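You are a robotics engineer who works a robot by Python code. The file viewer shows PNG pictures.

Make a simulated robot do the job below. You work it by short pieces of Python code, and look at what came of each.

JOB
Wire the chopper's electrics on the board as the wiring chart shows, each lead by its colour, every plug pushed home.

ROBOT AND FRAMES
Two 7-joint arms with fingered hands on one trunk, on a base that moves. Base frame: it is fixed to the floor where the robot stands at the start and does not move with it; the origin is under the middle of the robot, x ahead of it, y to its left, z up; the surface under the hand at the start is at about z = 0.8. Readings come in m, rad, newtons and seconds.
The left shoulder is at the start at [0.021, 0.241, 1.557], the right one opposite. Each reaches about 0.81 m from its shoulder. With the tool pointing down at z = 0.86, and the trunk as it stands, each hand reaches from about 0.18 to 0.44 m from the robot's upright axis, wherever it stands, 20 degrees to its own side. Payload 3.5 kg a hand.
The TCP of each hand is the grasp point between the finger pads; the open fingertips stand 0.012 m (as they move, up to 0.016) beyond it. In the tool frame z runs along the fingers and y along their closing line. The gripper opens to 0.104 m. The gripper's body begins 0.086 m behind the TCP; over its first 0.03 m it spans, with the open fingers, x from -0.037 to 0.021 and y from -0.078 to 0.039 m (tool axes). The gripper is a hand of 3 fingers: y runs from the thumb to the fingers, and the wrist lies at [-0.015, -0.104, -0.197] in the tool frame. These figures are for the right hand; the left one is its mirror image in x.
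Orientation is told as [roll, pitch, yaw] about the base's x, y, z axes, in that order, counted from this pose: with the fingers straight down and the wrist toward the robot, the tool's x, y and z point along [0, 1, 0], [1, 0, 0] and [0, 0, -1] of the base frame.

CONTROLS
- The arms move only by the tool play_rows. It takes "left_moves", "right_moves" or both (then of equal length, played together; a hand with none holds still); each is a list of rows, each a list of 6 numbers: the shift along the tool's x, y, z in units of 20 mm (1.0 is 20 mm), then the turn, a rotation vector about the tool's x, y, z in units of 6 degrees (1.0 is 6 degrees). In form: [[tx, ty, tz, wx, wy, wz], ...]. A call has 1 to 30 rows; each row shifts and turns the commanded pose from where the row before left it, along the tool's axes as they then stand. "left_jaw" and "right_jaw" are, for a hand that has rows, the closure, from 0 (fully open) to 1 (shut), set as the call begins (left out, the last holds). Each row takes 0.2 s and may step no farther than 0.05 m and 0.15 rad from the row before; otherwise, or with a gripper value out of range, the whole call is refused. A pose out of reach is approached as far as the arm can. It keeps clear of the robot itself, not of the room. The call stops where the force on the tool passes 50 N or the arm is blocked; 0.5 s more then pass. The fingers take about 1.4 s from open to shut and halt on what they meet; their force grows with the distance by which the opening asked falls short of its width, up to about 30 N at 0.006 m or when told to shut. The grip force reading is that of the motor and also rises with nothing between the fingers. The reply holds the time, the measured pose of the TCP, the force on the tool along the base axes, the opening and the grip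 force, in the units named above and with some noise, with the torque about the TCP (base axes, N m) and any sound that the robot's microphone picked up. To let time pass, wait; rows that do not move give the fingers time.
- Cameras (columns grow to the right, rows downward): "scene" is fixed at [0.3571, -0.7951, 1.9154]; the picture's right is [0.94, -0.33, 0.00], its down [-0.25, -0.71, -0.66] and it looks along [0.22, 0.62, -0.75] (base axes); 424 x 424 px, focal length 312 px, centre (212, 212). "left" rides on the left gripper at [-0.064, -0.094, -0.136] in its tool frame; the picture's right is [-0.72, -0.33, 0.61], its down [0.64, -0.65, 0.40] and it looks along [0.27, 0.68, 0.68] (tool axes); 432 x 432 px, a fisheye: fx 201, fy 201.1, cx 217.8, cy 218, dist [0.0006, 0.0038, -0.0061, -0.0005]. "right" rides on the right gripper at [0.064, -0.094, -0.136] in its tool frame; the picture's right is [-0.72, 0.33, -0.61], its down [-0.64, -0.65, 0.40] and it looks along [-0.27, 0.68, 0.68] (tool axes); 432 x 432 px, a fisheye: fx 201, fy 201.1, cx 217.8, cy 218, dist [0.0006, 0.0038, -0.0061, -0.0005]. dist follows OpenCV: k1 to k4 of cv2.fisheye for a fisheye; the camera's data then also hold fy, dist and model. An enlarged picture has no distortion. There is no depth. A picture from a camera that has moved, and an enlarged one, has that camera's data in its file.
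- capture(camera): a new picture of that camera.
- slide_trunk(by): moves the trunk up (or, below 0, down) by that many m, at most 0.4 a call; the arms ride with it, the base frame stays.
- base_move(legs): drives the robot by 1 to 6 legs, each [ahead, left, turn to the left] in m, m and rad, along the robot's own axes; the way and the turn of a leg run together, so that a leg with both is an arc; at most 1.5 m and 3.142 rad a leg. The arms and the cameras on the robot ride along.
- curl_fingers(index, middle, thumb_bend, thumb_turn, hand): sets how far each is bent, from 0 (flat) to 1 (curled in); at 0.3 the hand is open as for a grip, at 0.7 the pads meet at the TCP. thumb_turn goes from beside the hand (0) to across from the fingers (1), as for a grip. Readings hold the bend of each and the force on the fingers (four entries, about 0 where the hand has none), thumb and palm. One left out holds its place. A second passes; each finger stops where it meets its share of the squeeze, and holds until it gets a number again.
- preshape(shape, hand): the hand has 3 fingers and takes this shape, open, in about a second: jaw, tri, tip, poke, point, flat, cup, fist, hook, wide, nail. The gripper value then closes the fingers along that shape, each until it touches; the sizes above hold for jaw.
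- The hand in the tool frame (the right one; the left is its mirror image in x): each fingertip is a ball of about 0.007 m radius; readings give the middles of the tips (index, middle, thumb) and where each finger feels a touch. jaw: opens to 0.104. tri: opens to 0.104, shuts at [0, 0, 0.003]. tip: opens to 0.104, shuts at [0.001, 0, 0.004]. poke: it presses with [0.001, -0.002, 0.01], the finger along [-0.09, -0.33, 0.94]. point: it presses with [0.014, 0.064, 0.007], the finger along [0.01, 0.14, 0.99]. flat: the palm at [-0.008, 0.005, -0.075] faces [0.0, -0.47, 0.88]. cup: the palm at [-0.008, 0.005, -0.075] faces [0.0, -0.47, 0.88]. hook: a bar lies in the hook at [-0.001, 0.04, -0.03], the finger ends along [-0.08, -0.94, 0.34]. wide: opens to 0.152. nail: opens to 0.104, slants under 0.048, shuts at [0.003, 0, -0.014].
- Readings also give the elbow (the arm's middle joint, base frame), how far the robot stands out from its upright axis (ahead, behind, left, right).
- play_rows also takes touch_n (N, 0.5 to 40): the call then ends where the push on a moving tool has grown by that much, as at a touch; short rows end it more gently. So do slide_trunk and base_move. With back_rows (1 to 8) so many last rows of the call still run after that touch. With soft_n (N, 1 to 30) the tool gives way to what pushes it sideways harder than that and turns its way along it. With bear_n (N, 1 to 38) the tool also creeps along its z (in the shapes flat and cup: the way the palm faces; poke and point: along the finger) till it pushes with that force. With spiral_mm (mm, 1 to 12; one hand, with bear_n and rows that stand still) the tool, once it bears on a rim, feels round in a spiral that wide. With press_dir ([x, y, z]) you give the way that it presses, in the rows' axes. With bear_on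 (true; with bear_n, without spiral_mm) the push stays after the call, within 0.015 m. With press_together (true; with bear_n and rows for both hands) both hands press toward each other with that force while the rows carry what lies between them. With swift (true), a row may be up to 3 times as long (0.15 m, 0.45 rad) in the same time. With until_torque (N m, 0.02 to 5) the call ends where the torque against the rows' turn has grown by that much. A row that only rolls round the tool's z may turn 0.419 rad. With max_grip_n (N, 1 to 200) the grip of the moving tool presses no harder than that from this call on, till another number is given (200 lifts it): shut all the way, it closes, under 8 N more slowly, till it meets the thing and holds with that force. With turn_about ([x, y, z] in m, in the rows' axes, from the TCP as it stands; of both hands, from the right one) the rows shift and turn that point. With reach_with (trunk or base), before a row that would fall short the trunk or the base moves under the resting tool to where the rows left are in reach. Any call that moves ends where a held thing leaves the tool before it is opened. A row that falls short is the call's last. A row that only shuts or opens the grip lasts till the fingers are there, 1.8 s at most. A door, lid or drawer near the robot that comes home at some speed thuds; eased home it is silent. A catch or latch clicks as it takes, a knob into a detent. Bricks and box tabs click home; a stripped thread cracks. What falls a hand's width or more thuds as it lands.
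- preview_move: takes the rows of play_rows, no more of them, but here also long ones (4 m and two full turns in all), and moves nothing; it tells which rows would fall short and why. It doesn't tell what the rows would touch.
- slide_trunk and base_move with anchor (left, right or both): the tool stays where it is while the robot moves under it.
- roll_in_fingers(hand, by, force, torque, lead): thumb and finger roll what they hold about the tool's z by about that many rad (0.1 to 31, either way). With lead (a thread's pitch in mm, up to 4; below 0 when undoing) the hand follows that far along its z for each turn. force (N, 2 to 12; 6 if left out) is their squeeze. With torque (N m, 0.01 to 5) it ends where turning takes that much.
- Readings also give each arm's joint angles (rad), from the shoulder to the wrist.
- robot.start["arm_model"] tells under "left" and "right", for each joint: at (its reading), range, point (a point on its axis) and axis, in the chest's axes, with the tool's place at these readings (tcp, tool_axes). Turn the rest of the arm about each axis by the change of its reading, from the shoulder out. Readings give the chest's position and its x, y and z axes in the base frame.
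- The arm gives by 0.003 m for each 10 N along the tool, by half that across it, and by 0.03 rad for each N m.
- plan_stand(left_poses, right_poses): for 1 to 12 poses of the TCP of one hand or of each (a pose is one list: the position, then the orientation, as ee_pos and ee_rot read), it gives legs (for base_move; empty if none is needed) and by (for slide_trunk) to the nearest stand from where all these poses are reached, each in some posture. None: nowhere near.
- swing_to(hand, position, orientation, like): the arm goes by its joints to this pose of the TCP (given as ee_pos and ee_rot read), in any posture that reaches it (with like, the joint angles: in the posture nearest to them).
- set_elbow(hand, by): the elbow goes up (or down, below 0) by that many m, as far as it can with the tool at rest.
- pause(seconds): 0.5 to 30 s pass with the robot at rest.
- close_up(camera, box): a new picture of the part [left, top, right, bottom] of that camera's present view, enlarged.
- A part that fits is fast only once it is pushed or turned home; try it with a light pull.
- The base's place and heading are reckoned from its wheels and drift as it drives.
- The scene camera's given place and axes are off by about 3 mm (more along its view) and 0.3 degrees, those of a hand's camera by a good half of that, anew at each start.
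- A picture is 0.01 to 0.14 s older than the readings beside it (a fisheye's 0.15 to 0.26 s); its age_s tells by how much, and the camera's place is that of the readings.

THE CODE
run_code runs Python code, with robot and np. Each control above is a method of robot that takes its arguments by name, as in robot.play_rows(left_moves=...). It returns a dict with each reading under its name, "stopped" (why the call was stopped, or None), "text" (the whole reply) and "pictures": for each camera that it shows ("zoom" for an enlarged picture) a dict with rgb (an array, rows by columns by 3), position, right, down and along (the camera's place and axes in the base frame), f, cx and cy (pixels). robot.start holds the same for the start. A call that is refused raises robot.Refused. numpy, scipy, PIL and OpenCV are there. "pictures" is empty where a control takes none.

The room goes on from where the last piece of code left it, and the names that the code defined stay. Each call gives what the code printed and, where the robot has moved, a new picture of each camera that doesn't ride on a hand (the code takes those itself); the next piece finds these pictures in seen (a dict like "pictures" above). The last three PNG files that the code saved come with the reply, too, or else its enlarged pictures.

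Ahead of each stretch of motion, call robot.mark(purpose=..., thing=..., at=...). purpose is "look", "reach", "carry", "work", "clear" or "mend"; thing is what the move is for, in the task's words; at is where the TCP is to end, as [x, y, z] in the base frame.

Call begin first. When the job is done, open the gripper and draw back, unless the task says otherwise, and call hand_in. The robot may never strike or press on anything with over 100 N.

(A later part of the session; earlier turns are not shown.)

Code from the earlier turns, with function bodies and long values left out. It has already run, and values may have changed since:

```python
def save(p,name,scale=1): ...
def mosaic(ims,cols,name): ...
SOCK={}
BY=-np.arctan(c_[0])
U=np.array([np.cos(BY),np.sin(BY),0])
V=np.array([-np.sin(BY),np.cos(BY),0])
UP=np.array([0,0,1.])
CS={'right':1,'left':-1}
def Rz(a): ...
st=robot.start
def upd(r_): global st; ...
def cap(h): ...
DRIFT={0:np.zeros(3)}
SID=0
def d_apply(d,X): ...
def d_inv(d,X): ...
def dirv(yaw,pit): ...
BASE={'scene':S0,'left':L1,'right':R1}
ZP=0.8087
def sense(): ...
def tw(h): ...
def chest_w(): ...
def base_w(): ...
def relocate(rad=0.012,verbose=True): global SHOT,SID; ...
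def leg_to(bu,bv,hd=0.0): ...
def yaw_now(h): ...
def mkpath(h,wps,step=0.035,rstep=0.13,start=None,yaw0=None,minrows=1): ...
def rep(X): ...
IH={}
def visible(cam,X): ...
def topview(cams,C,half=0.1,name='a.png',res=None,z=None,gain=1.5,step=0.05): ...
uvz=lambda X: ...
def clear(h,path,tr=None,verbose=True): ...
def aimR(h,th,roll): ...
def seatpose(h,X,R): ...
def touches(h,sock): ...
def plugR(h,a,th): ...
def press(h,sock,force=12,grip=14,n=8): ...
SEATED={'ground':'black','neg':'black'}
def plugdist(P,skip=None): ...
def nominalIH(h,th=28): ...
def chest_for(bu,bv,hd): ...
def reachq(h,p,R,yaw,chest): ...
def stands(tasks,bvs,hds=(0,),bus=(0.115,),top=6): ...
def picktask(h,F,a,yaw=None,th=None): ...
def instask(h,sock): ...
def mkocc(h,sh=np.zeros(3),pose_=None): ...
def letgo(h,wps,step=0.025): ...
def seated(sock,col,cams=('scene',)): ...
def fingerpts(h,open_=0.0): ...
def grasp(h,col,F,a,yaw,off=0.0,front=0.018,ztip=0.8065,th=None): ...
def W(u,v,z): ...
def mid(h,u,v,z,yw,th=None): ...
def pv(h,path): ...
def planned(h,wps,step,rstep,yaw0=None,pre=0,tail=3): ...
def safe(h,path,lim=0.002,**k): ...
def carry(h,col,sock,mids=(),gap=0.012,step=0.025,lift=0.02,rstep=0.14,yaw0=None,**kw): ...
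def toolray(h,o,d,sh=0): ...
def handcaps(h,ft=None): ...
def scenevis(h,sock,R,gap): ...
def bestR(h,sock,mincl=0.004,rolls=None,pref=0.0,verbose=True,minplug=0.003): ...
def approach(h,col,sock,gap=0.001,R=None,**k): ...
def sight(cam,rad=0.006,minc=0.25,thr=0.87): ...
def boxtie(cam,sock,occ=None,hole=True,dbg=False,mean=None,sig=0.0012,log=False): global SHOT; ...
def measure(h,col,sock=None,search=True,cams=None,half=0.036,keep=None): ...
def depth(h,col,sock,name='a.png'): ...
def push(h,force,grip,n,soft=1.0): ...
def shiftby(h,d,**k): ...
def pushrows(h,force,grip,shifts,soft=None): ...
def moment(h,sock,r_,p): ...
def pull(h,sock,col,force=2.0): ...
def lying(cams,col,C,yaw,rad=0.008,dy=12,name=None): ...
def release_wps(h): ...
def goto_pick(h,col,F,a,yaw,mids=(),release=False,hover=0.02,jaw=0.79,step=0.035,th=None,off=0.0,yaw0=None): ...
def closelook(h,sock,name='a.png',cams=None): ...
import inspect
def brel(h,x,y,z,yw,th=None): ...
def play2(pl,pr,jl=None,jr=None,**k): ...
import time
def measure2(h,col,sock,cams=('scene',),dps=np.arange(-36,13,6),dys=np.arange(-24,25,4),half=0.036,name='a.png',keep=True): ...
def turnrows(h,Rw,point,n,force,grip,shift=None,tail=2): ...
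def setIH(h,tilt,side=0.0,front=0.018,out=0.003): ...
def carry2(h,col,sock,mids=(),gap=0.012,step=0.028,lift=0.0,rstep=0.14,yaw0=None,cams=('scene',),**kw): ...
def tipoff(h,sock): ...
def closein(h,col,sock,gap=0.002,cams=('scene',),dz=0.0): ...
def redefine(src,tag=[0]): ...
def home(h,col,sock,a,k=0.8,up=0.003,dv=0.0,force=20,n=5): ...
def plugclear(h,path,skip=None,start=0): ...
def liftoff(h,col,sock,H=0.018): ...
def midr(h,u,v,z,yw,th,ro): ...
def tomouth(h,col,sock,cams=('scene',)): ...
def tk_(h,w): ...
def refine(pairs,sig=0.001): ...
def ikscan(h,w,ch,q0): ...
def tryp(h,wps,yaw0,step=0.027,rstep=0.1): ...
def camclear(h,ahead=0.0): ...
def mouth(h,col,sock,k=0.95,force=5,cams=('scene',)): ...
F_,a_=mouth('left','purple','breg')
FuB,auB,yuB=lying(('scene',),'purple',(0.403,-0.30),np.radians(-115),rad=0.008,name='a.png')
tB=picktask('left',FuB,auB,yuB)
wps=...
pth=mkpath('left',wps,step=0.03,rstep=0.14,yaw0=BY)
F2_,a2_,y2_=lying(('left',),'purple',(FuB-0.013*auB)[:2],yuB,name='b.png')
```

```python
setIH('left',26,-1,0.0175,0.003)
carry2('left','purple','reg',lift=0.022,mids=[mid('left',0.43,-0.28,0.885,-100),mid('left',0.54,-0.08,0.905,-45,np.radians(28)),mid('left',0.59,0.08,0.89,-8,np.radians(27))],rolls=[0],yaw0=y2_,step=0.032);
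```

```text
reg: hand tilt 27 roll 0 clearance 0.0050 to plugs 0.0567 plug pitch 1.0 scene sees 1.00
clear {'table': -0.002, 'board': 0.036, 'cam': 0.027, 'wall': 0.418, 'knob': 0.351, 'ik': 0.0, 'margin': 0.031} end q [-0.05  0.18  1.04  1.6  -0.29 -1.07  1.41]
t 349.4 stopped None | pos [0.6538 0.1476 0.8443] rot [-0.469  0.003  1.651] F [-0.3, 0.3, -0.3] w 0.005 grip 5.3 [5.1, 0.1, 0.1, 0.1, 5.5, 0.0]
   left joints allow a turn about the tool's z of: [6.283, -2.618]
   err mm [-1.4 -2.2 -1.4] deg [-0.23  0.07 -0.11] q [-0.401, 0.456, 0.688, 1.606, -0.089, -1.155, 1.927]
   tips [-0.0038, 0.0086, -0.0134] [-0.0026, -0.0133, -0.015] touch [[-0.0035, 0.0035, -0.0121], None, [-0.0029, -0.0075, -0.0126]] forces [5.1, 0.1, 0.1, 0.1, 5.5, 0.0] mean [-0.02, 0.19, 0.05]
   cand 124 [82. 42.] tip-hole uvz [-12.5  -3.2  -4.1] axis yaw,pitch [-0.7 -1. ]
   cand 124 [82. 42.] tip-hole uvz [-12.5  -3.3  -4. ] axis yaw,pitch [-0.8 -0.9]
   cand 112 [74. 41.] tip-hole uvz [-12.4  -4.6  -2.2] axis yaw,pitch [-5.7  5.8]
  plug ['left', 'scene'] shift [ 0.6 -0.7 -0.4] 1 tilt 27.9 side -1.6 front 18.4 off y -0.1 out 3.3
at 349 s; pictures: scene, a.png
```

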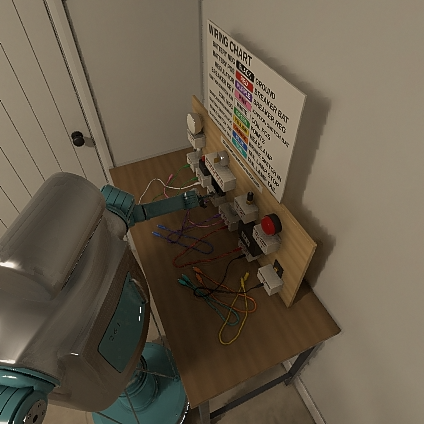

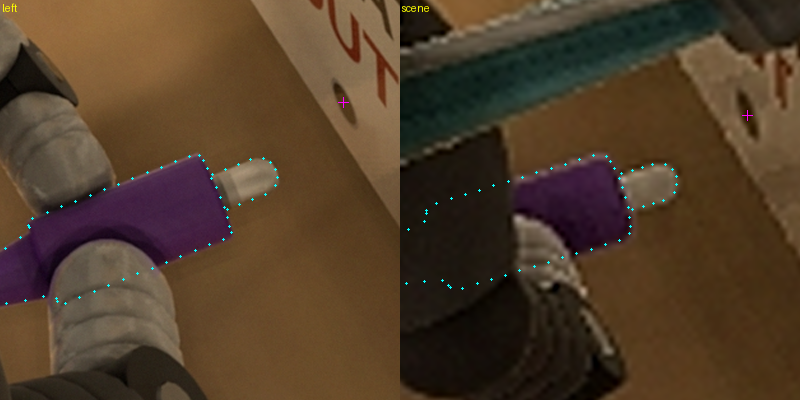

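```python
def finish(h,col,sock,cams=('scene',),up=0.002,dv=None):
    F,a=closein(h,col,sock,cams=cams,gap=0.0025); e=uvz(tipoff(h,sock))
    if np.hypot(e[1],e[2])>0.004: print('  off by',np.round(e*1e3,1)); return False
    F,a=mouth(h,col,sock,cams=cams); e=uvz(tipoff(h,sock))
    if e[0]<0.0014 or np.hypot(e[1],e[2])>0.0022 or abs(a[2])>0.12 or abs(a@V)>0.12: print('  not in yet',np.round(e*1e3,1)); closelook(h,sock,name='b.png'); return False
    return home(h,col,sock,a,up=up+0.025*max(-0.05,a[2]),dv=0.0007*CS[h] if dv is None else dv)
print(CS)
ok=finish('left','purple','reg'); camclear('left')
```

```text
{'right': 1, 'left': -1}
   cand 117 [83. 35.] tip-hole uvz [-1.4 -0.4  0.4] axis yaw,pitch [-0.6 -0.6]
   cand 117 [83. 35.] tip-hole uvz [-1.4 -0.5  0.5] axis yaw,pitch [-0.6 -0.7]
   cand 117 [82. 35.] tip-hole uvz [-1.4 -0.5  0.5] axis yaw,pitch [-0.6 -0.7]
  plug ['left', 'scene'] shift [-0.  -0.9 -0.6] 1 tilt 27.6 side -1.6 front 18.3 off y -0.8 out 2.8
  push 5 N: moved uvz [4.  0.3 0.1] F [-3.  -0.7 -0.7] mean [-2.1 -0.5 -0.3] grip 9.9 touch [[-0.002, 0.0036, -0.0108], None, [-0.005, -0.0078, -0.0114]] [] None
   cand 106 [75. 32.] tip-hole uvz [ 1.9  1.4 -1.3] axis yaw,pitch [ 1.  -2.9]
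   cand 106 [75. 32.] tip-hole uvz [ 1.9  1.5 -1.4] axis yaw,pitch [ 1. -3.]
   cand 106 [75. 32.] tip-hole uvz [ 2.   1.4 -1.3] axis yaw,pitch [ 0.9 -2.9]
  plug ['left', 'scene'] shift [-0.1 -0.8 -0.5] 0 tilt 29.9 side 0.1 front 17.8 off y 0.1 out 3.5
   touch uvz [[-25.7, 7.5, 0.0], [-23.1, -3.9, 1.9]] F uvz [-2.1 -0.5 -0.3] torque [0.02, -0.01, -0.02]
  turned [ 0.   0.5 -0.1] F [-16.5  -4.2   1.4] grip 25.9 ['heard: snap'] None
  gap 1.0 mm, aside 0.0, angle 0, score 61 | pinch uvz [-17.7   1.    3.5]
   touch uvz [[-14.9, 7.1, -1.5], [-15.2, -5.0, 0.6]] F uvz [-16.3  -3.7   1.1] torque [0.06, -0.16, -0.06]
  pull: F 5.1 moved mm -3.9 [] None
  cam at [0.674 0.005 1.014] clear [0.0173, 0.0197, 0.0317, 0.0187, 0.0467, 0.0099]
at 354 s; pictures: scene, a.png
```

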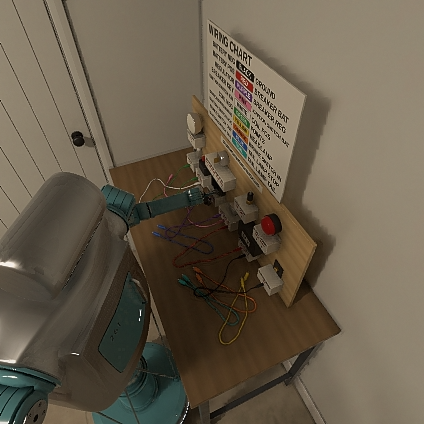

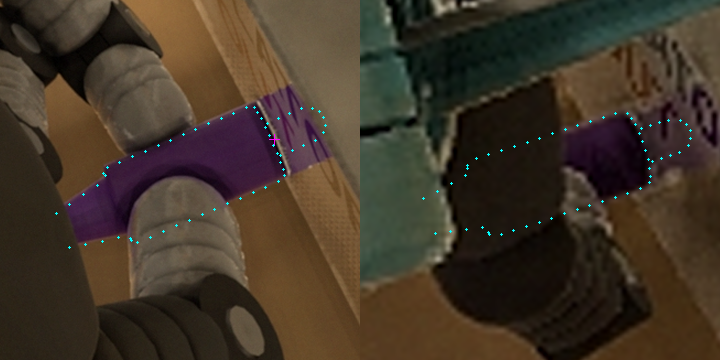

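```python
BASE['scene']=cap('scene')
topview(('scene',),(0.5,0.33),0.2,name='b.png',gain=2.0)
Fp,ap,yp=lying(('scene',),'pink',(0.557,0.43),np.radians(55),rad=0.012,name='a.png')
Fw,aw,yw_=lying(('scene',),'white',(0.335,0.216),np.radians(-104),rad=0.012)
IHs=IH['left']; nominalIH('left')
def chest_for(bu,bv,hd,dz=None):
    c,Rc=chest_w(); x,y,h0=base_w(); Rd=Rz(BY+hd-h0); return bu*U+bv*V+Rd@(c-[x,y,0])+(DZ if dz is None else dz)*UP,Rd@Rc
t_ibat=instask('left','ibat'); SEATED['ibat']='pink'; t_iign=instask('left','iign'); del SEATED['ibat']
for DZ in (0,0.06):
    print(DZ); _=stands([picktask('left',Fp,ap,yp),picktask('left',Fw,aw,yw_),t_ibat,t_iign],np.arange(-0.25,0.06,0.05),hds=(-0.42,-0.28,-0.14,0),bus=(0.115,0.07),top=6)
DZ=0; IH['left']=IHs
```

```text
lying pink ('scene',) (0.7, [0.98]) F [0.5684 0.4385 0.8061] yaw 50.5
  lying white ('scene',) (0.21, [0.44]) F [0.3282 0.1919 0.8061] yaw -91.6
  ibat: hand tilt 28 roll 0 clearance 0.0136 to plugs 0.1588 plug pitch -0.0 scene sees 1.00
  iign: hand tilt 28 roll 24 clearance 0.0136 to plugs 0.0039 plug pitch 0.0 scene sees 0.93
0
   (0.07, np.float64(-0.05), -0.14, [0.18, 0.57, 0.15, 0.15], [[0.33, 0.21, 1.06], [0.09, 0.44, 1.14], [0.35, 0.1, 1.09], [0.34, 0.13, 1.08]])
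   (0.07, np.float64(-0.0), -0.14, [0.19, 0.53, 0.14, 0.16], [[0.33, 0.23, 1.06], [0.09, 0.47, 1.11], [0.35, 0.12, 1.11], [0.34, 0.16, 1.09]])
   (0.115, np.float64(-0.15), 0, [0.13, 0.7, 0.17, 0.14], [[0.34, 0.17, 1.07], [0.12, 0.37, 1.19], [0.34, 0.06, 1.06], [0.34, 0.09, 1.06]])
   (0.07, np.float64(-0.1), -0.14, [0.13, 0.49, 0.17, 0.16], [[0.34, 0.19, 1.07], [0.1, 0.4, 1.17], [0.34, 0.07, 1.08], [0.34, 0.11, 1.07]])
   (0.115, np.float64(-0.1), 0, [0.2, 0.64, 0.14, 0.13], [[0.33, 0.19, 1.06], [0.1, 0.41, 1.16], [0.35, 0.08, 1.07], [0.34, 0.12, 1.07]])
   (0.115, np.float64(-0.05), 0, [0.24, 0.56, 0.11, 0.12], [[0.33, 0.21, 1.05], [0.09, 0.44, 1.14], [0.35, 0.1, 1.09], [0.35, 0.14, 1.07]])
0.06
   (0.115, np.float64(-0.1), -0.28, [0.22, 0.31, 0.18, 0.18], [[0.35, 0.18, 1.09], [0.12, 0.36, 1.2], [0.34, 0.08, 1.09], [0.34, 0.12, 1.08]])
   (0.07, np.float64(-0.05), -0.42, [0.19, 0.31, 0.18, 0.19], [[0.35, 0.2, 1.1], [0.11, 0.38, 1.18], [0.34, 0.09, 1.1], [0.34, 0.14, 1.09]])
   (0.115, np.float64(-0.15), -0.42, [0.23, 0.17, 0.17, 0.17], [[0.36, 0.16, 1.1], [0.14, 0.29, 1.21], [0.34, 0.06, 1.07], [0.34, 0.11, 1.08]])
   (0.07, np.float64(-0.0), -0.42, [0.22, 0.37, 0.16, 0.19], [[0.34, 0.22, 1.09], [0.11, 0.41, 1.17], [0.35, 0.11, 1.11], [0.34, 0.15, 1.09]])
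   (0.115, np.float64(-0.05), -0.28, [0.26, 0.35, 0.16, 0.17], [[0.34, 0.21, 1.08], [0.11, 0.39, 1.18], [0.35, 0.1, 1.09], [0.34, 0.14, 1.08]])
   (0.07, np.float64(0.05), -0.42, [0.19, 0.45, 0.15, 0.2], [[0.34, 0.25, 1.09], [0.11, 0.45, 1.15], [0.36, 0.13, 1.13], [0.34, 0.18, 1.1]])
at 354 s; pictures: b.png, a.png
```

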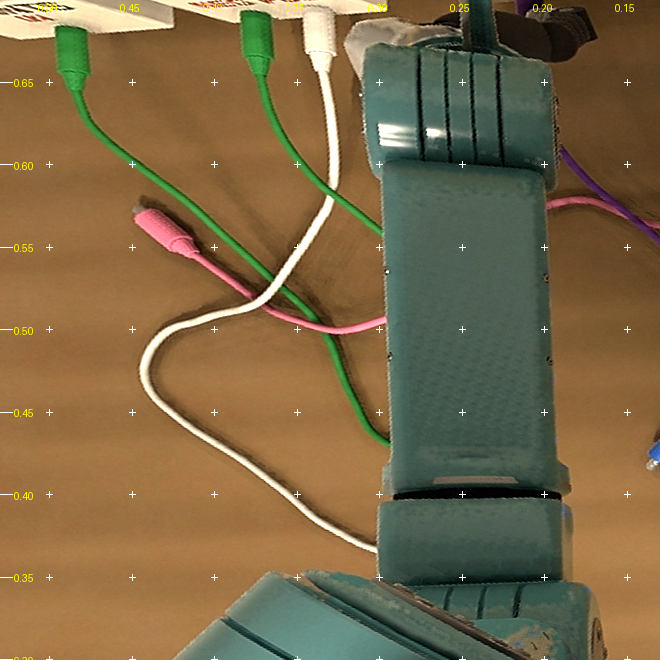

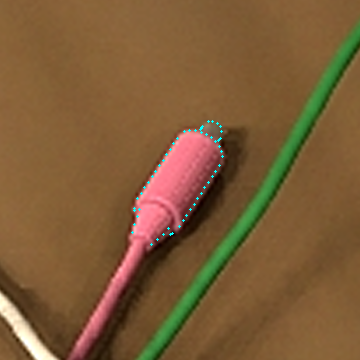

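```python
Fw=np.array([0.3351,0.2076,ZP]); yw_=np.radians(-104); aw=dirv(yw_,0)
nominalIH('left',30)
t_ibat=instask('left','ibat'); SEATED['ibat']='pink'; t_iign=instask('left','iign'); del SEATED['ibat']; t_head=instask('left','head')
print(reachq(*t_ibat,chest_for(0.115,-0.1,-0.28))[1].round(2))
for DZ in (0.06,0.1,0.14):
    print(DZ); _=stands([picktask('left',Fp,ap,yp,np.radians(34)),picktask('left',Fw,aw,yw_,np.radians(34)),t_ibat,t_iign,t_head],np.arange(-0.2,0.11,0.05),hds=(-0.56,-0.42,-0.28,-0.14),bus=(0.115,0.07),top=4)
for DZ in (0,0.06,0.12,0.18):
    print(DZ); _=stands([t_ibat,t_iign],np.arange(-0.4,0.11,0.05),hds=(-0.56,-0.42,-0.28,-0.14,0,0.2),bus=(0.115,0.07),top=3)
DZ=0; IH['left']=IHs
```

```text
ibat: hand tilt 30 roll 0 clearance 0.0141 to plugs 0.1587 plug pitch -0.0 scene sees 1.00
  iign: hand tilt 30 roll 24 clearance 0.0141 to plugs 0.0038 plug pitch 0.0 scene sees 0.96
  head: hand tilt 30 roll 0 clearance 0.0141 to plugs 0.1588 plug pitch -0.0 scene sees 1.00
[ 0.47 -0.06 -0.12  1.83 -0.86 -1.9   1.72]
0.06
   (0.115, np.float64(-0.1), -0.28, [0.22, 0.55, 0.2, 0.21, 0.45], [[0.34, 0.18, 1.09], [0.22, 0.39, 1.21], [0.34, 0.08, 1.08], [0.33, 0.12, 1.08], [0.31, 0.26, 1.1]])
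   (0.115, np.float64(-0.15), -0.42, [0.24, 0.32, 0.2, 0.2, 0.55], [[0.35, 0.15, 1.09], [0.22, 0.32, 1.22], [0.34, 0.07, 1.07], [0.33, 0.11, 1.07], [0.3, 0.24, 1.12]])
   (0.07, np.float64(-0.05), -0.42, [0.19, 0.46, 0.2, 0.22, 0.41], [[0.34, 0.2, 1.09], [0.2, 0.41, 1.2], [0.34, 0.09, 1.09], [0.33, 0.14, 1.08], [0.31, 0.27, 1.1]])
   (0.07, np.float64(-0.1), -0.56, [0.22, 0.24, 0.18, 0.2, 0.5], [[0.35, 0.17, 1.09], [0.2, 0.35, 1.21], [0.34, 0.08, 1.08], [0.33, 0.13, 1.08], [0.3, 0.26, 1.12]])
0.1
   (0.115, np.float64(-0.1), -0.56, [0.15, 0.35, 0.23, 0.29, 0.58], [[0.37, 0.17, 1.12], [0.22, 0.32, 1.22], [0.33, 0.09, 1.1], [0.32, 0.14, 1.11], [0.3, 0.27, 1.16]])
   (0.115, np.float64(-0.05), -0.56, [0.13, 0.34, 0.2, 0.26, 0.48], [[0.36, 0.19, 1.11], [0.21, 0.36, 1.21], [0.34, 0.1, 1.11], [0.33, 0.16, 1.1], [0.3, 0.29, 1.14]])
   (0.115, np.float64(-0.1), -0.42, [0.11, 0.42, 0.25, 0.3, 0.56], [[0.38, 0.17, 1.13], [0.22, 0.35, 1.22], [0.33, 0.09, 1.11], [0.32, 0.14, 1.11], [0.3, 0.26, 1.15]])
   (0.115, np.float64(-0.0), -0.56, [0.1, 0.36, 0.18, 0.24, 0.39], [[0.35, 0.22, 1.11], [0.2, 0.4, 1.2], [0.35, 0.12, 1.11], [0.33, 0.17, 1.1], [0.31, 0.31, 1.13]])
0.14
   (0.115, np.float64(-0.0), -0.56, [-0.5, 0.4, 0.26, 0.36, 0.5], [[0.41, 0.19, 1.17], [0.21, 0.37, 1.21], [0.35, 0.13, 1.15], [0.32, 0.18, 1.14], [0.3, 0.31, 1.17]])
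   (0.115, np.float64(-0.1), -0.56, [-0.59, 0.23, 0.31, 0.42, 0.69], [[0.41, 0.16, 1.18], [0.24, 0.29, 1.22], [0.33, 0.1, 1.14], [0.31, 0.15, 1.15], [0.29, 0.26, 1.2]])
   (0.115, np.float64(0.05), -0.56, [-0.79, 0.45, 0.23, 0.35, 0.42], [[0.4, 0.21, 1.17], [0.2, 0.41, 1.2], [0.36, 0.15, 1.16], [0.33, 0.2, 1.14], [0.31, 0.33, 1.15]])
   (0.115, np.float64(-0.05), -0.56, [-0.82, 0.33, 0.28, 0.39, 0.59], [[0.43, 0.18, 1.18], [0.23, 0.33, 1.22], [0.34, 0.11, 1.14], [0.32, 0.17, 1.14], [0.3, 0.29, 1.18]])
0
   (0.07, np.float64(-0.4), -0.14, [0.47, 0.45], [[0.31, -0.04, 1.08], [0.32, -0.01, 1.11]])
   (0.115, np.float64(-0.35), 0.2, [0.47, 0.45], [[0.31, -0.03, 1.09], [0.32, 0.0, 1.11]])
   (0.07, np.float64(-0.35), 0, [0.46, 0.44], [[0.31, -0.03, 1.09], [0.32, 0.01, 1.11]])
0.06
   (0.115, np.float64(-0.4), -0.56, [0.57, 0.61], [[0.3, -0.02, 1.13], [0.31, 0.0, 1.15]])
   (0.07, np.float64(-0.4), -0.56, [0.59, 0.56], [[0.3, -0.02, 1.13], [0.31, -0.0, 1.16]])
   (0.115, np.float64(-0.4), -0.14, [0.54, 0.54], [[0.3, -0.03, 1.11], [0.31, -0.0, 1.14]])
0.12
   (0.115, np.float64(-0.35), -0.56, [0.62, 0.66], [[0.29, 0.01, 1.17], [0.29, 0.04, 1.2]])
   (0.115, np.float64(-0.35), -0.28, [0.6, 0.6], [[0.29, -0.0, 1.16], [0.3, 0.03, 1.17]])
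   (0.115, np.float64(-0.35), -0.42, [0.59, 0.64], [[0.3, 0.01, 1.16], [0.3, 0.04, 1.18]])
0.18
   (0.115, np.float64(-0.3), -0.56, [0.67, 0.64], [[0.3, 0.03, 1.22], [0.29, 0.07, 1.24]])
   (0.115, np.float64(-0.3), -0.42, [0.64, 0.61], [[0.3, 0.02, 1.21], [0.29, 0.06, 1.22]])
   (0.07, np.float64(-0.25), -0.56, [0.61, 0.61], [[0.3, 0.04, 1.21], [0.29, 0.08, 1.22]])
at 354 s; pictures: none, as the robot has not moved
```

```python
nominalIH('left',25)
def instask2(h,sock,th,ro):
    R=aimR(h,np.radians(th),np.radians(ro)*CS[h]); return h,seatpose(h,SOCK[sock],R)[0],R,BY
for stn in ((0.115,-0.2,-0.28),(0.115,-0.12,-0.28),(0.115,-0.12,-0.1),(0.115,-0.2,-0.1)):
    ch=chest_for(*stn); print(stn,'pink pick %.2f white pick %.2f'%(reachq(*picktask('left',Fp,ap,yp),ch)[0],reachq(*picktask('left',Fw,aw,yw_),ch)[0]))
    for s_ in ('ibat','iign','ihead','head'):
        print('   ',s_,[(ro,round(float(reachq(*instask2('left',s_,25,ro),ch)[0]),2)) for ro in (-60,-45,-32,-15,0,24,45)])
IH['left']=IHs
```

```text
(0.115, -0.2, -0.28) pink pick 0.28 white pick 0.11
    ibat [(-60, 0.19), (-45, 0.21), (-32, 0.21), (-15, 0.15), (0, 0.08), (24, 0.03), (45, 0.04)]
    iign [(-60, 0.2), (-45, 0.24), (-32, 0.22), (-15, 0.15), (0, 0.09), (24, 0.03), (45, 0.03)]
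    ihead [(-60, 0.24), (-45, 0.25), (-32, 0.23), (-15, 0.18), (0, 0.11), (24, 0.04), (45, 0.05)]
    head [(-60, 0.47), (-45, 0.5), (-32, 0.49), (-15, 0.46), (0, 0.41), (24, 0.33), (45, 0.29)]
(0.115, -0.12, -0.28) pink pick 0.39 white pick 0.13
    ibat [(-60, 0.1), (-45, 0.12), (-32, 0.13), (-15, 0.11), (0, 0.06), (24, 0.04), (45, -0.04)]
    iign [(-60, 0.14), (-45, 0.17), (-32, 0.18), (-15, 0.14), (0, 0.07), (24, 0.03), (45, 0.03)]
    ihead [(-60, 0.19), (-45, 0.2), (-32, 0.2), (-15, 0.15), (0, 0.07), (24, 0.03), (45, 0.03)]
    head [(-60, 0.35), (-45, 0.36), (-32, 0.35), (-15, 0.3), (0, 0.25), (24, 0.19), (45, 0.17)]
(0.115, -0.12, -0.1) pink pick 0.28 white pick 0.69
    ibat [(-60, 0.09), (-45, 0.12), (-32, 0.13), (-15, 0.12), (0, 0.09), (24, 0.05), (45, 0.05)]
    iign [(-60, 0.14), (-45, 0.16), (-32, 0.16), (-15, 0.14), (0, 0.11), (24, 0.05), (45, 0.05)]
    ihead [(-60, 0.18), (-45, 0.2), (-32, 0.2), (-15, 0.17), (0, 0.13), (24, 0.06), (45, 0.05)]
    head [(-60, 0.4), (-45, 0.42), (-32, 0.41), (-15, 0.36), (0, 0.3), (24, 0.22), (45, 0.2)]
(0.115, -0.2, -0.1) pink pick 0.15 white pick 0.57
    ibat [(-60, 0.19), (-45, 0.21), (-32, 0.2), (-15, 0.18), (0, 0.13), (24, 0.06), (45, 0.05)]
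    iign [(-60, 0.23), (-45, 0.24), (-32, 0.24), (-15, 0.2), (0, 0.15), (24, 0.08), (45, 0.07)]
    ihead [(-60, 0.27), (-45, 0.28), (-32, 0.27), (-15, 0.23), (0, 0.18), (24, 0.1), (45, 0.09)]
    head [(-60, 0.46), (-45, 0.54), (-32, 0.55), (-15, 0.5), (0, 0.44), (24, 0.36), (45, 0.32)]
at 354 s; pictures: none, as the robot has not moved
```

```python
path=planned('left',release_wps('left')+[mid('left',0.575,0.02,0.92,-45)],0.028,0.14,BY,pre=1,tail=0)
robot.mark(purpose='clear',thing='purple lead',at=rep(path[-1][0])); safe('left',path,jaw=0.79)
robot.mark(purpose='reach',thing='white lead',at=rep(Fw))
upd(robot.base_move(legs=[leg_to(0.115,-0.2,-0.22)])); print(st['time'],st['stopped'])
time.sleep(0.6); sense(); relocate(); BASE['scene']=cap('scene')
mosaic(seated('reg','purple'),1,'b.png')
print(uvz(tw('left')[0]),uvz(tw('right')[0]),np.degrees(yaw_now('left')))
Fw,aw,yw_=lying(('scene',),'white',(0.338,0.22),np.radians(-104),rad=0.012,name='a.png')
topview(('scene',),(0.5,0.15),0.25,name='c.png',gain=2.0)
```

```text
clear {'table': 0.056, 'board': 0.017, 'cam': 0.01, 'wall': 0.417, 'knob': 0.434, 'ik': 0.0, 'margin': 0.421} end q [-0.59  0.06  1.13  2.07  0.78 -0.96  0.55]
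t 358.8 stopped None | pos [0.5728 0.0563 0.9174] rot [-0.522 -0.004  0.779] F [0.1, 0.0, 0.0] w 0.0226 grip 0.0 [0.0, 0.0, 0.1, 0.1, 0.1, 0.0]
   left joints allow a turn about the tool's z of: [0.175, -2.269]
   err mm [-3.7  1.  -1.8] deg [0.18 0.   0.32] q [-1.049, 0.351, 0.845, 2.066, 0.607, -0.567, 1.183]
360.6 None
Traceback (most recent call last):
  File "code182", line 6, in <module>
    time.sleep(0.6); sense(); relocate(); BASE['scene']=cap('scene')
                              ~~~~~~~~^^
  File "code21", line 36, in relocate
    s=least_squares(f,d0,loss='soft_l1',x_scale=0.001); DRIFT[SID]=s.x; e=np.linalg.norm(f(s.x,True),axis=1)
                                                                          ~~~~~~~~~~~~~~^^^^^^^^^^^^^^^^^^^^
numpy.exceptions.AxisError: axis 1 is out of bounds for array of dimension 1
at 361 s; pictures: scene, 1589_zoom.png, 1590_zoom.png, 1591_zoom.png
```

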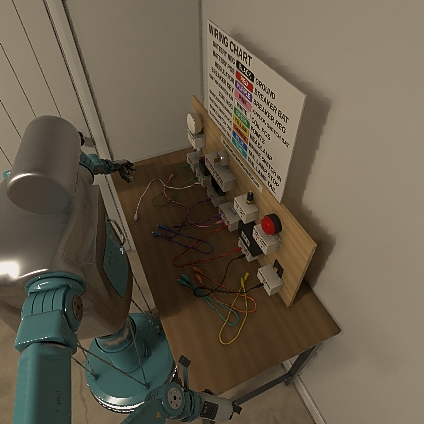

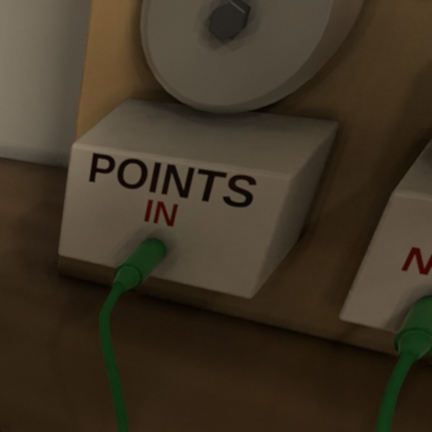

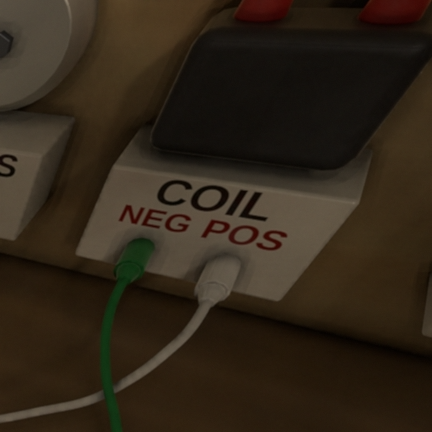

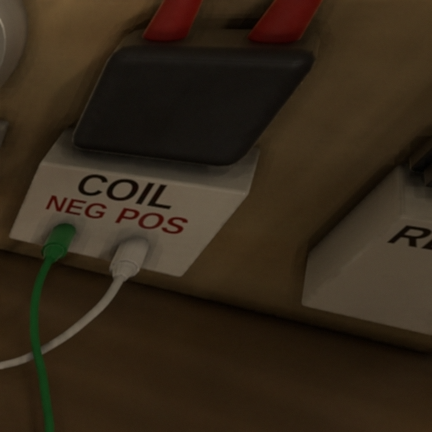

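```python
sense(); BASE['scene']=cap('scene'); print(SID,DRIFT[SID],uvz(tw('left')[0]),uvz(tw('right')[0]),np.degrees(yaw_now('left')))
Fw,aw,yw_=lying(('scene',),'white',(0.338,0.22),np.radians(-104),rad=0.012,name='a.png')
Fp,ap,yp=lying(('scene',),'pink',(0.56,0.43),np.radians(50),rad=0.008)
Fp2,_,_=lying(('left',),'pink',(0.56,0.43),np.radians(50),rad=0.016)
print(visible('left',Fw)); save(BASE['left'],'b.png',2)
mosaic(seated('reg','purple'),1,'c.png')
```

```text
7 [-0.0039  0.0077  0.0097] [0.396  0.3386 0.9176] [ 0.3907 -0.6651  0.9542] -23.06740270514383
  lying white ('scene',) (0.74, [0.87]) F [0.3312 0.2042 0.8061] yaw -106.0
  lying pink ('scene',) (0.72, [0.98]) F [0.5685 0.4386 0.8061] yaw 50.7
  lying pink ('left',) (0.91, [0.9]) F [0.5616 0.4455 0.8061] yaw 51.3
False
  gap mm reg [('scene', 0.0, 63)]
at 361 s; pictures: a.png, b.png, c.png
```

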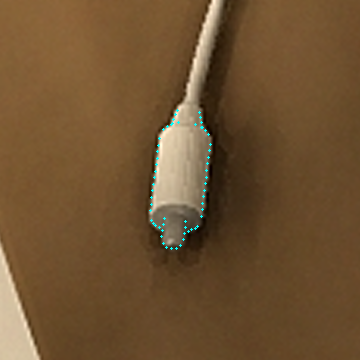

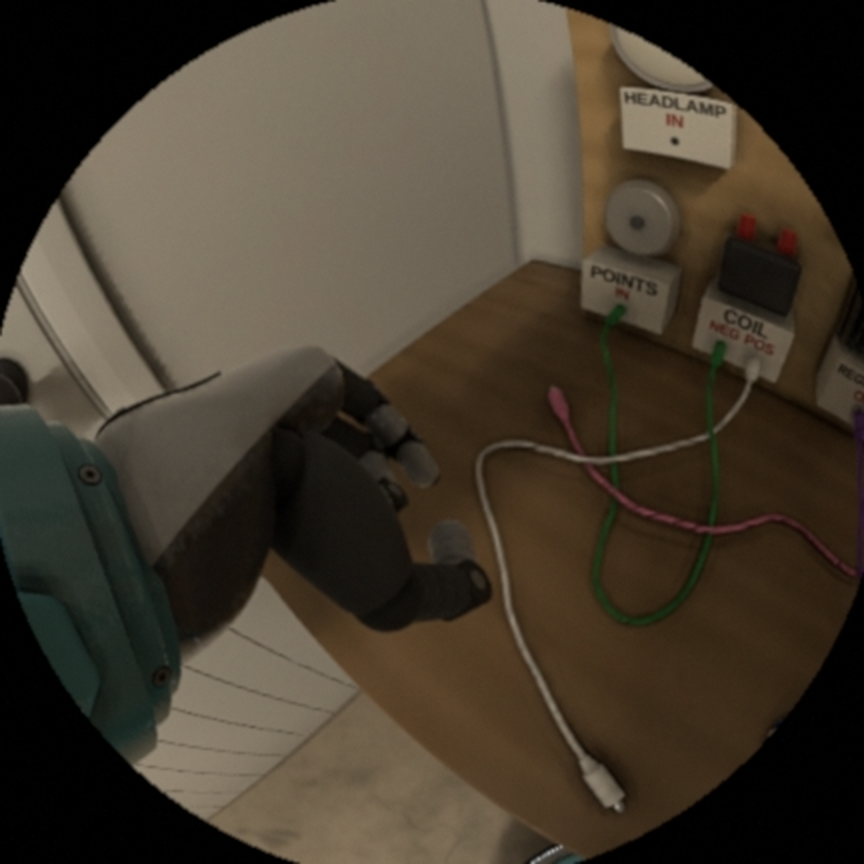

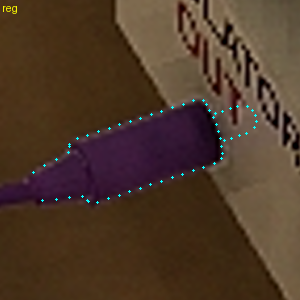

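```python
src_=inspect.getsource(relocate).replace("    def f(d,raw=False):","    if not found: print('stand',SID,'no holes seen'); return\n    def f(d,raw=False):").replace(">185",">200").replace("for nm in names:","for nm in [n for n in names if n not in SEATED]:"); redefine(src_)
Fw2,_,_=lying(('left',),'white',(0.333,0.222),np.radians(-105),rad=0.016,name='b.png')
refine([(Fp2,Fp),(Fw2,Fw)])
nominalIH('left')
TH2=np.radians(34)
goto_pick('left','white',Fw,aw,yw_,mids=[mid('left',0.37,0.24,0.885,-70,TH2)],jaw=None,th=TH2,yaw0=np.radians(-23))
Fw,aw,yw_=lying(('left',),'white',(Fw-0.013*aw)[:2],yw_,name='a.png')
```

```text
lying white ('left',) (0.51, [0.39]) F [0.3294 0.2143 0.8061] yaw -103.1
  drift [-3.9  7.7  9.7] -> [-0.8 -0.7  6.3] res [-2.4 -1.6  2.   2.3]
clear {'table': 0.017, 'board': 0.279, 'cam': 0.348, 'wall': 0.183, 'knob': 0.1, 'ik': 0.0, 'margin': 0.345} end q [-0.57  0.36  0.79  1.48  1.56 -1.4  -0.96]
t 363.6 stopped None | pos [0.3365 0.2166 0.8113] rot [-0.592  0.002 -0.286] F [-1.0, 0.1, 0.7] w 0.0226 grip 0.2 [0.0, 0.0, 0.1, 0.0, 0.0, 0.0]
   left joints allow a turn about the tool's z of: [2.094, -3.491]
   err mm [-2.1 -0.4 -0.4] deg [0.17 0.21 0.03] q [-0.707, 0.499, 0.634, 1.485, 1.775, -1.203, -0.977]
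  lying white ('left',) (0.68, [0.64]) F [0.3299 0.2002 0.8061] yaw -106.0
at 364 s; pictures: scene, b.png, a.png
```

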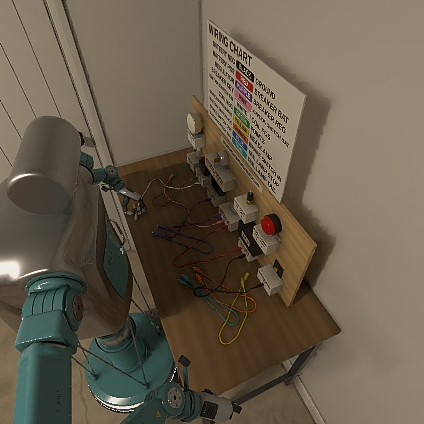

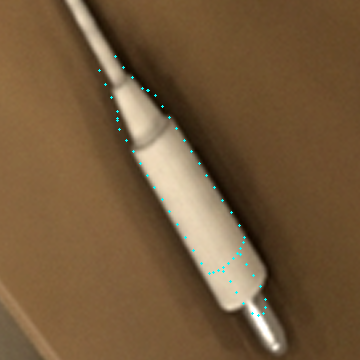

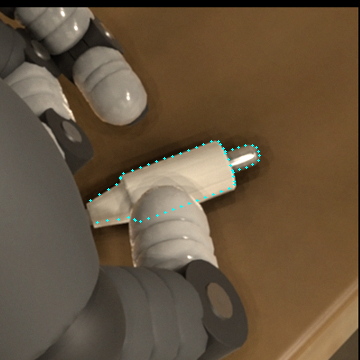

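```python
Fws,_,_=lying(('scene',),'white',(0.335,0.217),np.radians(-106),rad=0.004) if False else (np.array([0.3312,0.2042,ZP]),0,0)
Fp2n=d_apply(DRIFT[SID],d_inv(np.array([-0.0039,0.0077,0.0097]),Fp2))
refine([(Fp2n,Fp),(Fw,Fws)])
Fw,aw,yw_=lying(('left',),'white',(Fws-0.013*aw)[:2],yw_)
grasp('left','white',Fw,aw,yw_,front=0.021,ztip=0.807,th=TH2)
```

```text
drift [-0.8 -0.7  6.3] -> [-1.1  1.8 -0.4] res [ 0.3  0.4 -0.3 -0.4]
  lying white ('left',) (0.67, [0.64]) F [0.3309 0.2038 0.8061] yaw -106.2
  down: err [1.6 0.5 1.4] F [1.0, -0.3, 0.6] [1.1, 0.0, 0.0, 0.1, 0.6, 0.0] tips z [0.8076, 0.8092]
   tips [-0.0038, 0.0092, -0.0135] [-0.0035, -0.0142, -0.0154] touch [[-0.0008, 0.0077, -0.0116], None, [-0.0028, -0.0079, -0.0156]] forces [5.4, 0.1, 0.0, 0.0, 3.4, 0.1] mean [0.18, -0.12, 2.33]
  closed: w 0.0092 tips z [0.8081, 0.8094]
  plug ['left'] [76] shift [0. 0. 0.] 0 tip(tool) [-28.8  -6.7   0.2] own-only [-28.8  -6.7   0.2] tilt 36.4 side -0.8 front 18.3 off y -3.0 out -1.8 F z 0.8110
at 367 s; pictures: scene, a.png
```

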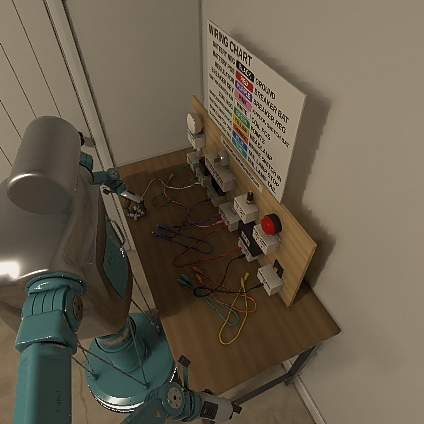

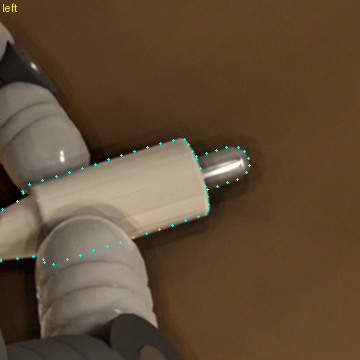

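```python
setIH('left',29,-1,0.019,0.003)
carry2('left','white','iign',lift=0.022,mids=[mid('left',0.40,0.20,0.885,-80,TH2),midr('left',0.50,0.16,0.97,-35,32,-10),midr('left',0.59,0.115,1.02,-5,30,-22)],rolls=[-25],yaw0=yw_,step=0.032);
```

```text
iign: hand tilt 29 roll -25 clearance 0.0149 to plugs 0.1531 plug pitch -0.4 scene sees 1.00
clear {'table': -0.001, 'board': 0.038, 'cam': 0.058, 'wall': 0.182, 'knob': 0.117, 'ik': 0.006, 'margin': 0.03} end q [ 0.31 -0.06  0.05  1.87 -1.18 -1.55  1.48]
t 371.1 stopped None | pos [0.6521 0.1638 1.0253] rot [-0.501 -0.433  1.664] F [-0.4, 0.6, -0.4] w 0.006 grip 5.1 [5.1, 0.0, 0.0, 0.0, 5.5, 0.0]
   left joints allow a turn about the tool's z of: [6.109, -4.189]
   err mm [ 2.7 -0.5  0.3] deg [-0.25  0.18  0.2 ] q [0.318, 0.033, -0.033, 1.854, -1.11, -1.649, 1.515]
   tips [-0.0047, 0.0095, -0.0131] [-0.0025, -0.0132, -0.0149] touch [[-0.0031, 0.0034, -0.0128], None, [-0.0028, -0.0073, -0.0139]] forces [5.1, 0.0, 0.0, 0.0, 5.5, 0.0] mean [0.08, -0.06, -0.23]
   cand 94 [51. 43.] tip-hole uvz [-10.2   1.7  -2.2] axis yaw,pitch [ 2.2 -4.3]
   cand 94 [51. 43.] tip-hole uvz [-10.2   1.7  -2.2] axis yaw,pitch [ 2.3 -4.3]
   cand 93 [53. 41.] tip-hole uvz [-10.5   0.4  -1.3] axis yaw,pitch [-1. -2.]
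  plug ['left', 'scene'] shift [-2.2  0.7 -0. ] 3 tilt 33.2 side -0.7 front 20.7 off y -0.6 out 2.9
at 371 s; pictures: scene, a.png
```

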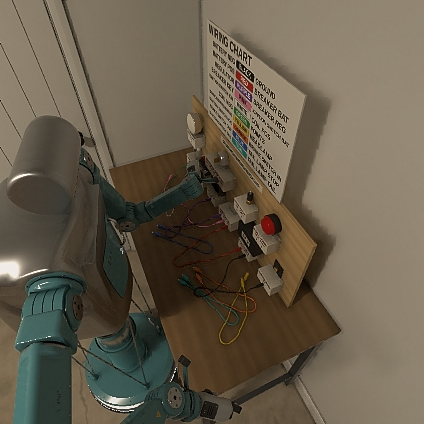

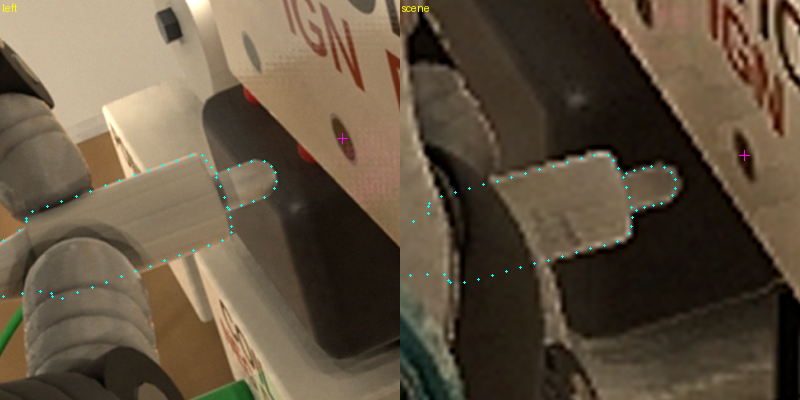

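```python
F_,a_=closein('left','white','iign',gap=0.0025); closelook('left','iign',name='b.png')
if np.linalg.norm(uvz(tipoff('left','iign'))[1:])<0.003: F_,a_=mouth('left','white','iign'); closelook('left','iign',name='c.png')
```

```text
cand 92 [52. 40.] tip-hole uvz [-3.  -1.1 -0.7] axis yaw,pitch [-2.1 -1.5]
   cand 92 [52. 41.] tip-hole uvz [-2.9 -1.  -0.7] axis yaw,pitch [-2.2 -1.5]
   cand 92 [52. 41.] tip-hole uvz [-2.9 -1.  -0.7] axis yaw,pitch [-2.2 -1.5]
  plug ['left', 'scene'] shift [-1.8  1.2  0.7] 3 tilt 28.8 side -3.4 front 20.7 off y -0.4 out 4.1
  centred by [-0.4  2.4  1.5]
  push 5 N: moved uvz [ 5.  -0.9  0.6] F [-1.5 -0.7 -0.7] mean [-0.7  0.  -0.5] grip 5.1 touch [[-0.0018, 0.004, -0.0131], None, [-0.0043, -0.0084, -0.0123]] [] None
   cand 88 [53. 36.] tip-hole uvz [ 0.9 -0.8  0.9] axis yaw,pitch [-1.6 -2.7]
   cand 88 [53. 36.] tip-hole uvz [ 0.9 -0.8  0.8] axis yaw,pitch [-1.5 -2.8]
   cand 88 [53. 36.] tip-hole uvz [ 0.9 -0.8  0.8] axis yaw,pitch [-1.5 -2.8]
  plug ['left', 'scene'] shift [-2.2  0.9  0.5] 1 tilt 30.1 side -3.3 front 20.5 off y -0.8 out 3.4
   touch uvz [[-31.1, 6.2, 7.0], [-28.3, -5.3, 2.3]] F uvz [-0.7  0.  -0.5] torque [0.0, 0.0, -0.04]
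at 374 s; pictures: scene, b.png, a.png, c.png
```

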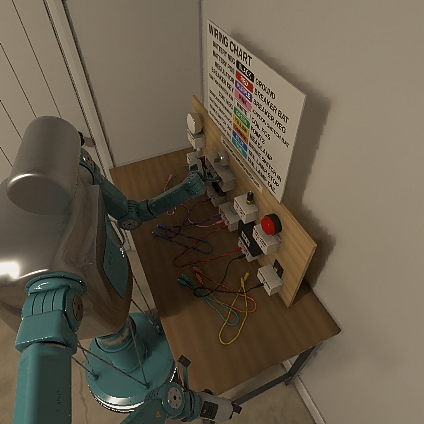

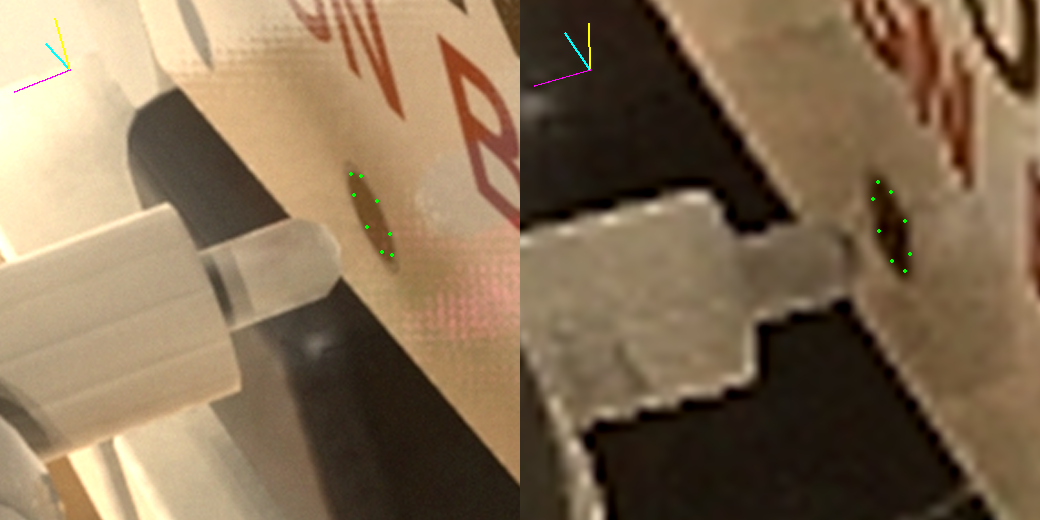

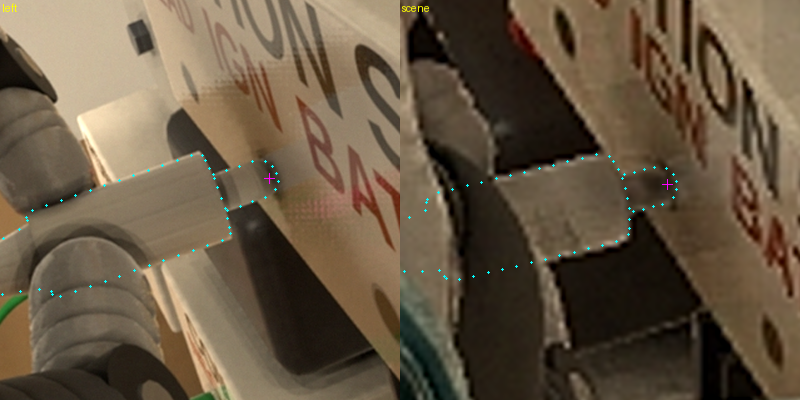

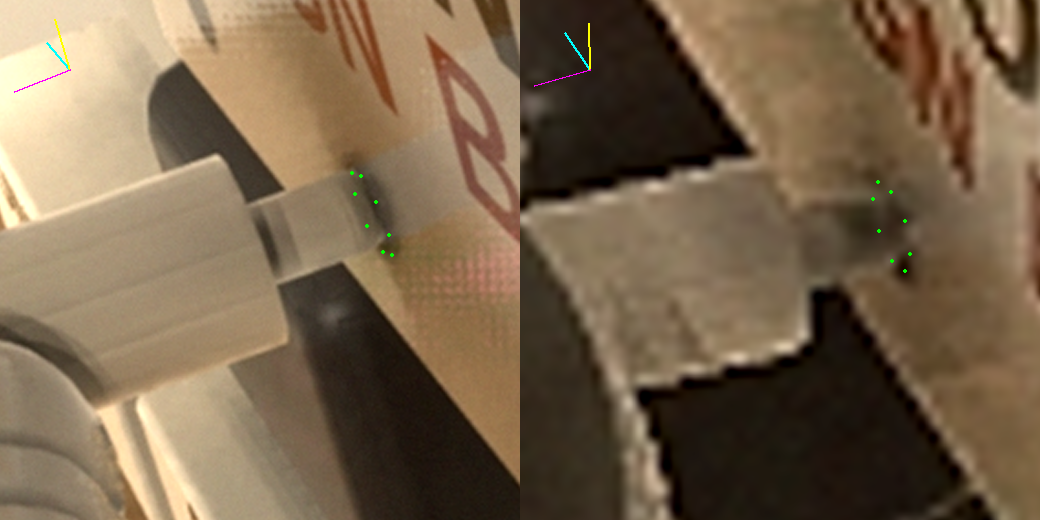

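```python
ok=home('left','white','iign',a_,up=-0.0005,dv=0.0)
```

```text
turned [ 0.  -0.1  1.2] F [-12.1  -4.   -0.2] grip 26.3 ['heard: snap'] None
  gap 0.0 mm, aside 1.0, angle 0, score 40 | pinch uvz [-20.   -2.5   3.5]
   touch uvz [[-19.8, 4.3, 3.0], [-16.8, -6.6, -0.1]] F uvz [-10.5  -2.9  -1.1] torque [0.04, -0.06, -0.13]
  pull: F 2.3 moved mm -2.1 [] None
at 377 s; pictures: scene, a.png
```

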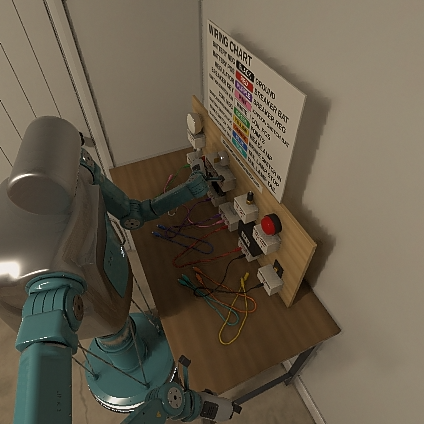

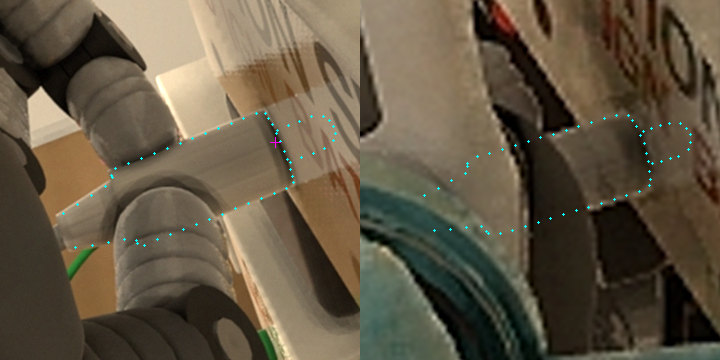

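```python
BASE['scene']=cap('scene')
topview(('scene',),(0.52,0.3),0.2,name='b.png',gain=2.0)
Fp,ap,yp=lying(('scene',),'pink',(0.56,0.43),np.radians(50),rad=0.012,name='a.png')
_,pg,Rg,_=picktask('left',Fp,ap,yp,TH2)
wps=release_wps('left')+[midr('left',0.56,0.10,1.04,5,31,-15),mid('left',0.52,0.27,0.95,30,TH2),(pg+0.05*UP,Rg,yp),(pg+0.0*UP,Rg,yp)]
print(tryp('left',wps,BY,0.03,0.14)); pth=mkpath('left',wps,step=0.03,rstep=0.14,yaw0=BY); clear('left',pth); plugclear('left',pth,start=4)
```

```text
lying pink ('scene',) (0.67, [0.97]) F [0.5663 0.4374 0.8061] yaw 52.2
(21, 'every row is in reach')
clear {'table': -0.003, 'board': 0.017, 'cam': 0.038, 'wall': 0.172, 'knob': 0.295, 'ik': 0.0, 'margin': 0.099} end q [ 0.53  0.18  0.95  0.88 -1.16 -1.07  2.31]
   to seated plugs 0.0410 (18, 5)
at 377 s; pictures: scene, b.png, a.png
```

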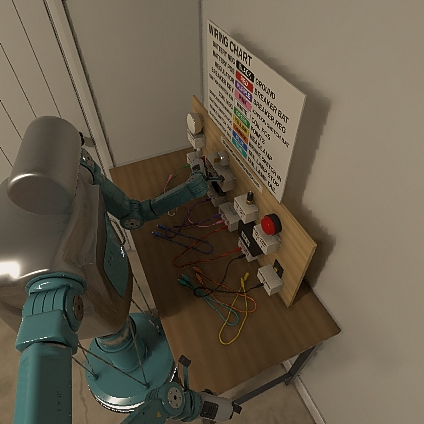

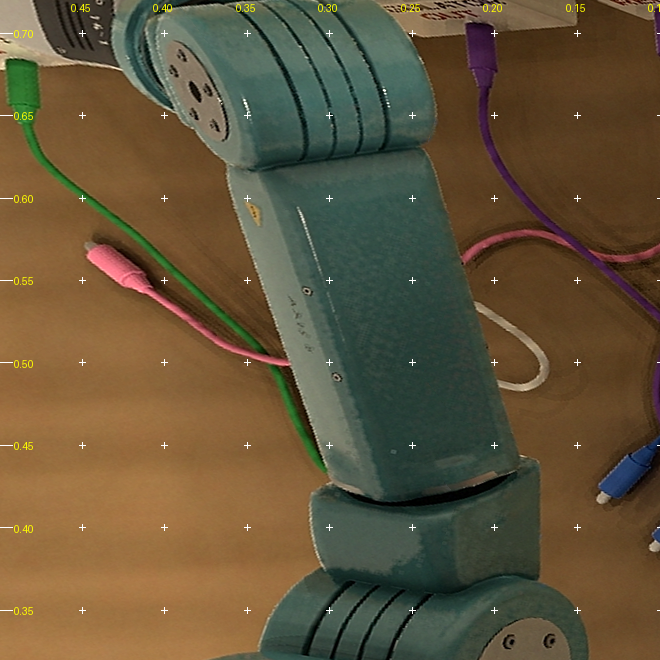

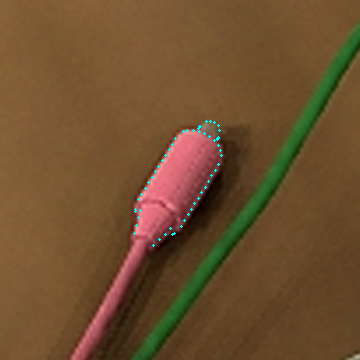

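```python
robot.mark(purpose='clear',thing='white lead',at=rep(tw('left')[0]-0.026*U+0.022*UP))
goto_pick('left','pink',Fp,ap,yp,mids=[midr('left',0.56,0.10,1.04,5,31,-15),mid('left',0.52,0.27,0.95,30,TH2)],release=True,th=TH2,jaw=0.81,off=0.003,step=0.032)
BASE['scene']=cap('scene')
Fp,ap,yp=lying(('left',),'pink',(Fp-0.013*ap)[:2],yp,name='a.png')
topview(('left',),(0.56,0.42),0.05,name='b.png',gain=1.8,step=0.025,z=0.803)
mosaic(seated('iign','white'),1,'c.png')
```

```text
clear {'table': 0.017, 'board': 0.017, 'cam': 0.038, 'wall': 0.17, 'knob': 0.295, 'ik': 0.0, 'margin': 0.098} end q [ 0.54  0.14  1.01  1.01 -1.17 -1.08  2.2 ]
t 382.4 stopped None | pos [0.5556 0.4302 0.8153] rot [-0.593 -0.001  2.478] F [0.1, 0.2, -0.5] w 0.0203 grip 0.1 [0.0, 0.0, 0.0, 0.0, 0.0, 0.0]
   left joints allow a turn about the tool's z of: [2.967, -2.618]
   err mm [-1.   1.5  2.1] deg [-0.09  0.16 -0.18] q [0.337, 0.349, 0.499, 1.014, -0.696, -1.332, 2.391]
  lying pink ('left',) (0.55, [0.64]) F [0.5681 0.4368 0.8061] yaw 52.3
  gap mm iign [('scene', 1.0, 50)]
at 382 s; pictures: scene, a.png, b.png, c.png
```

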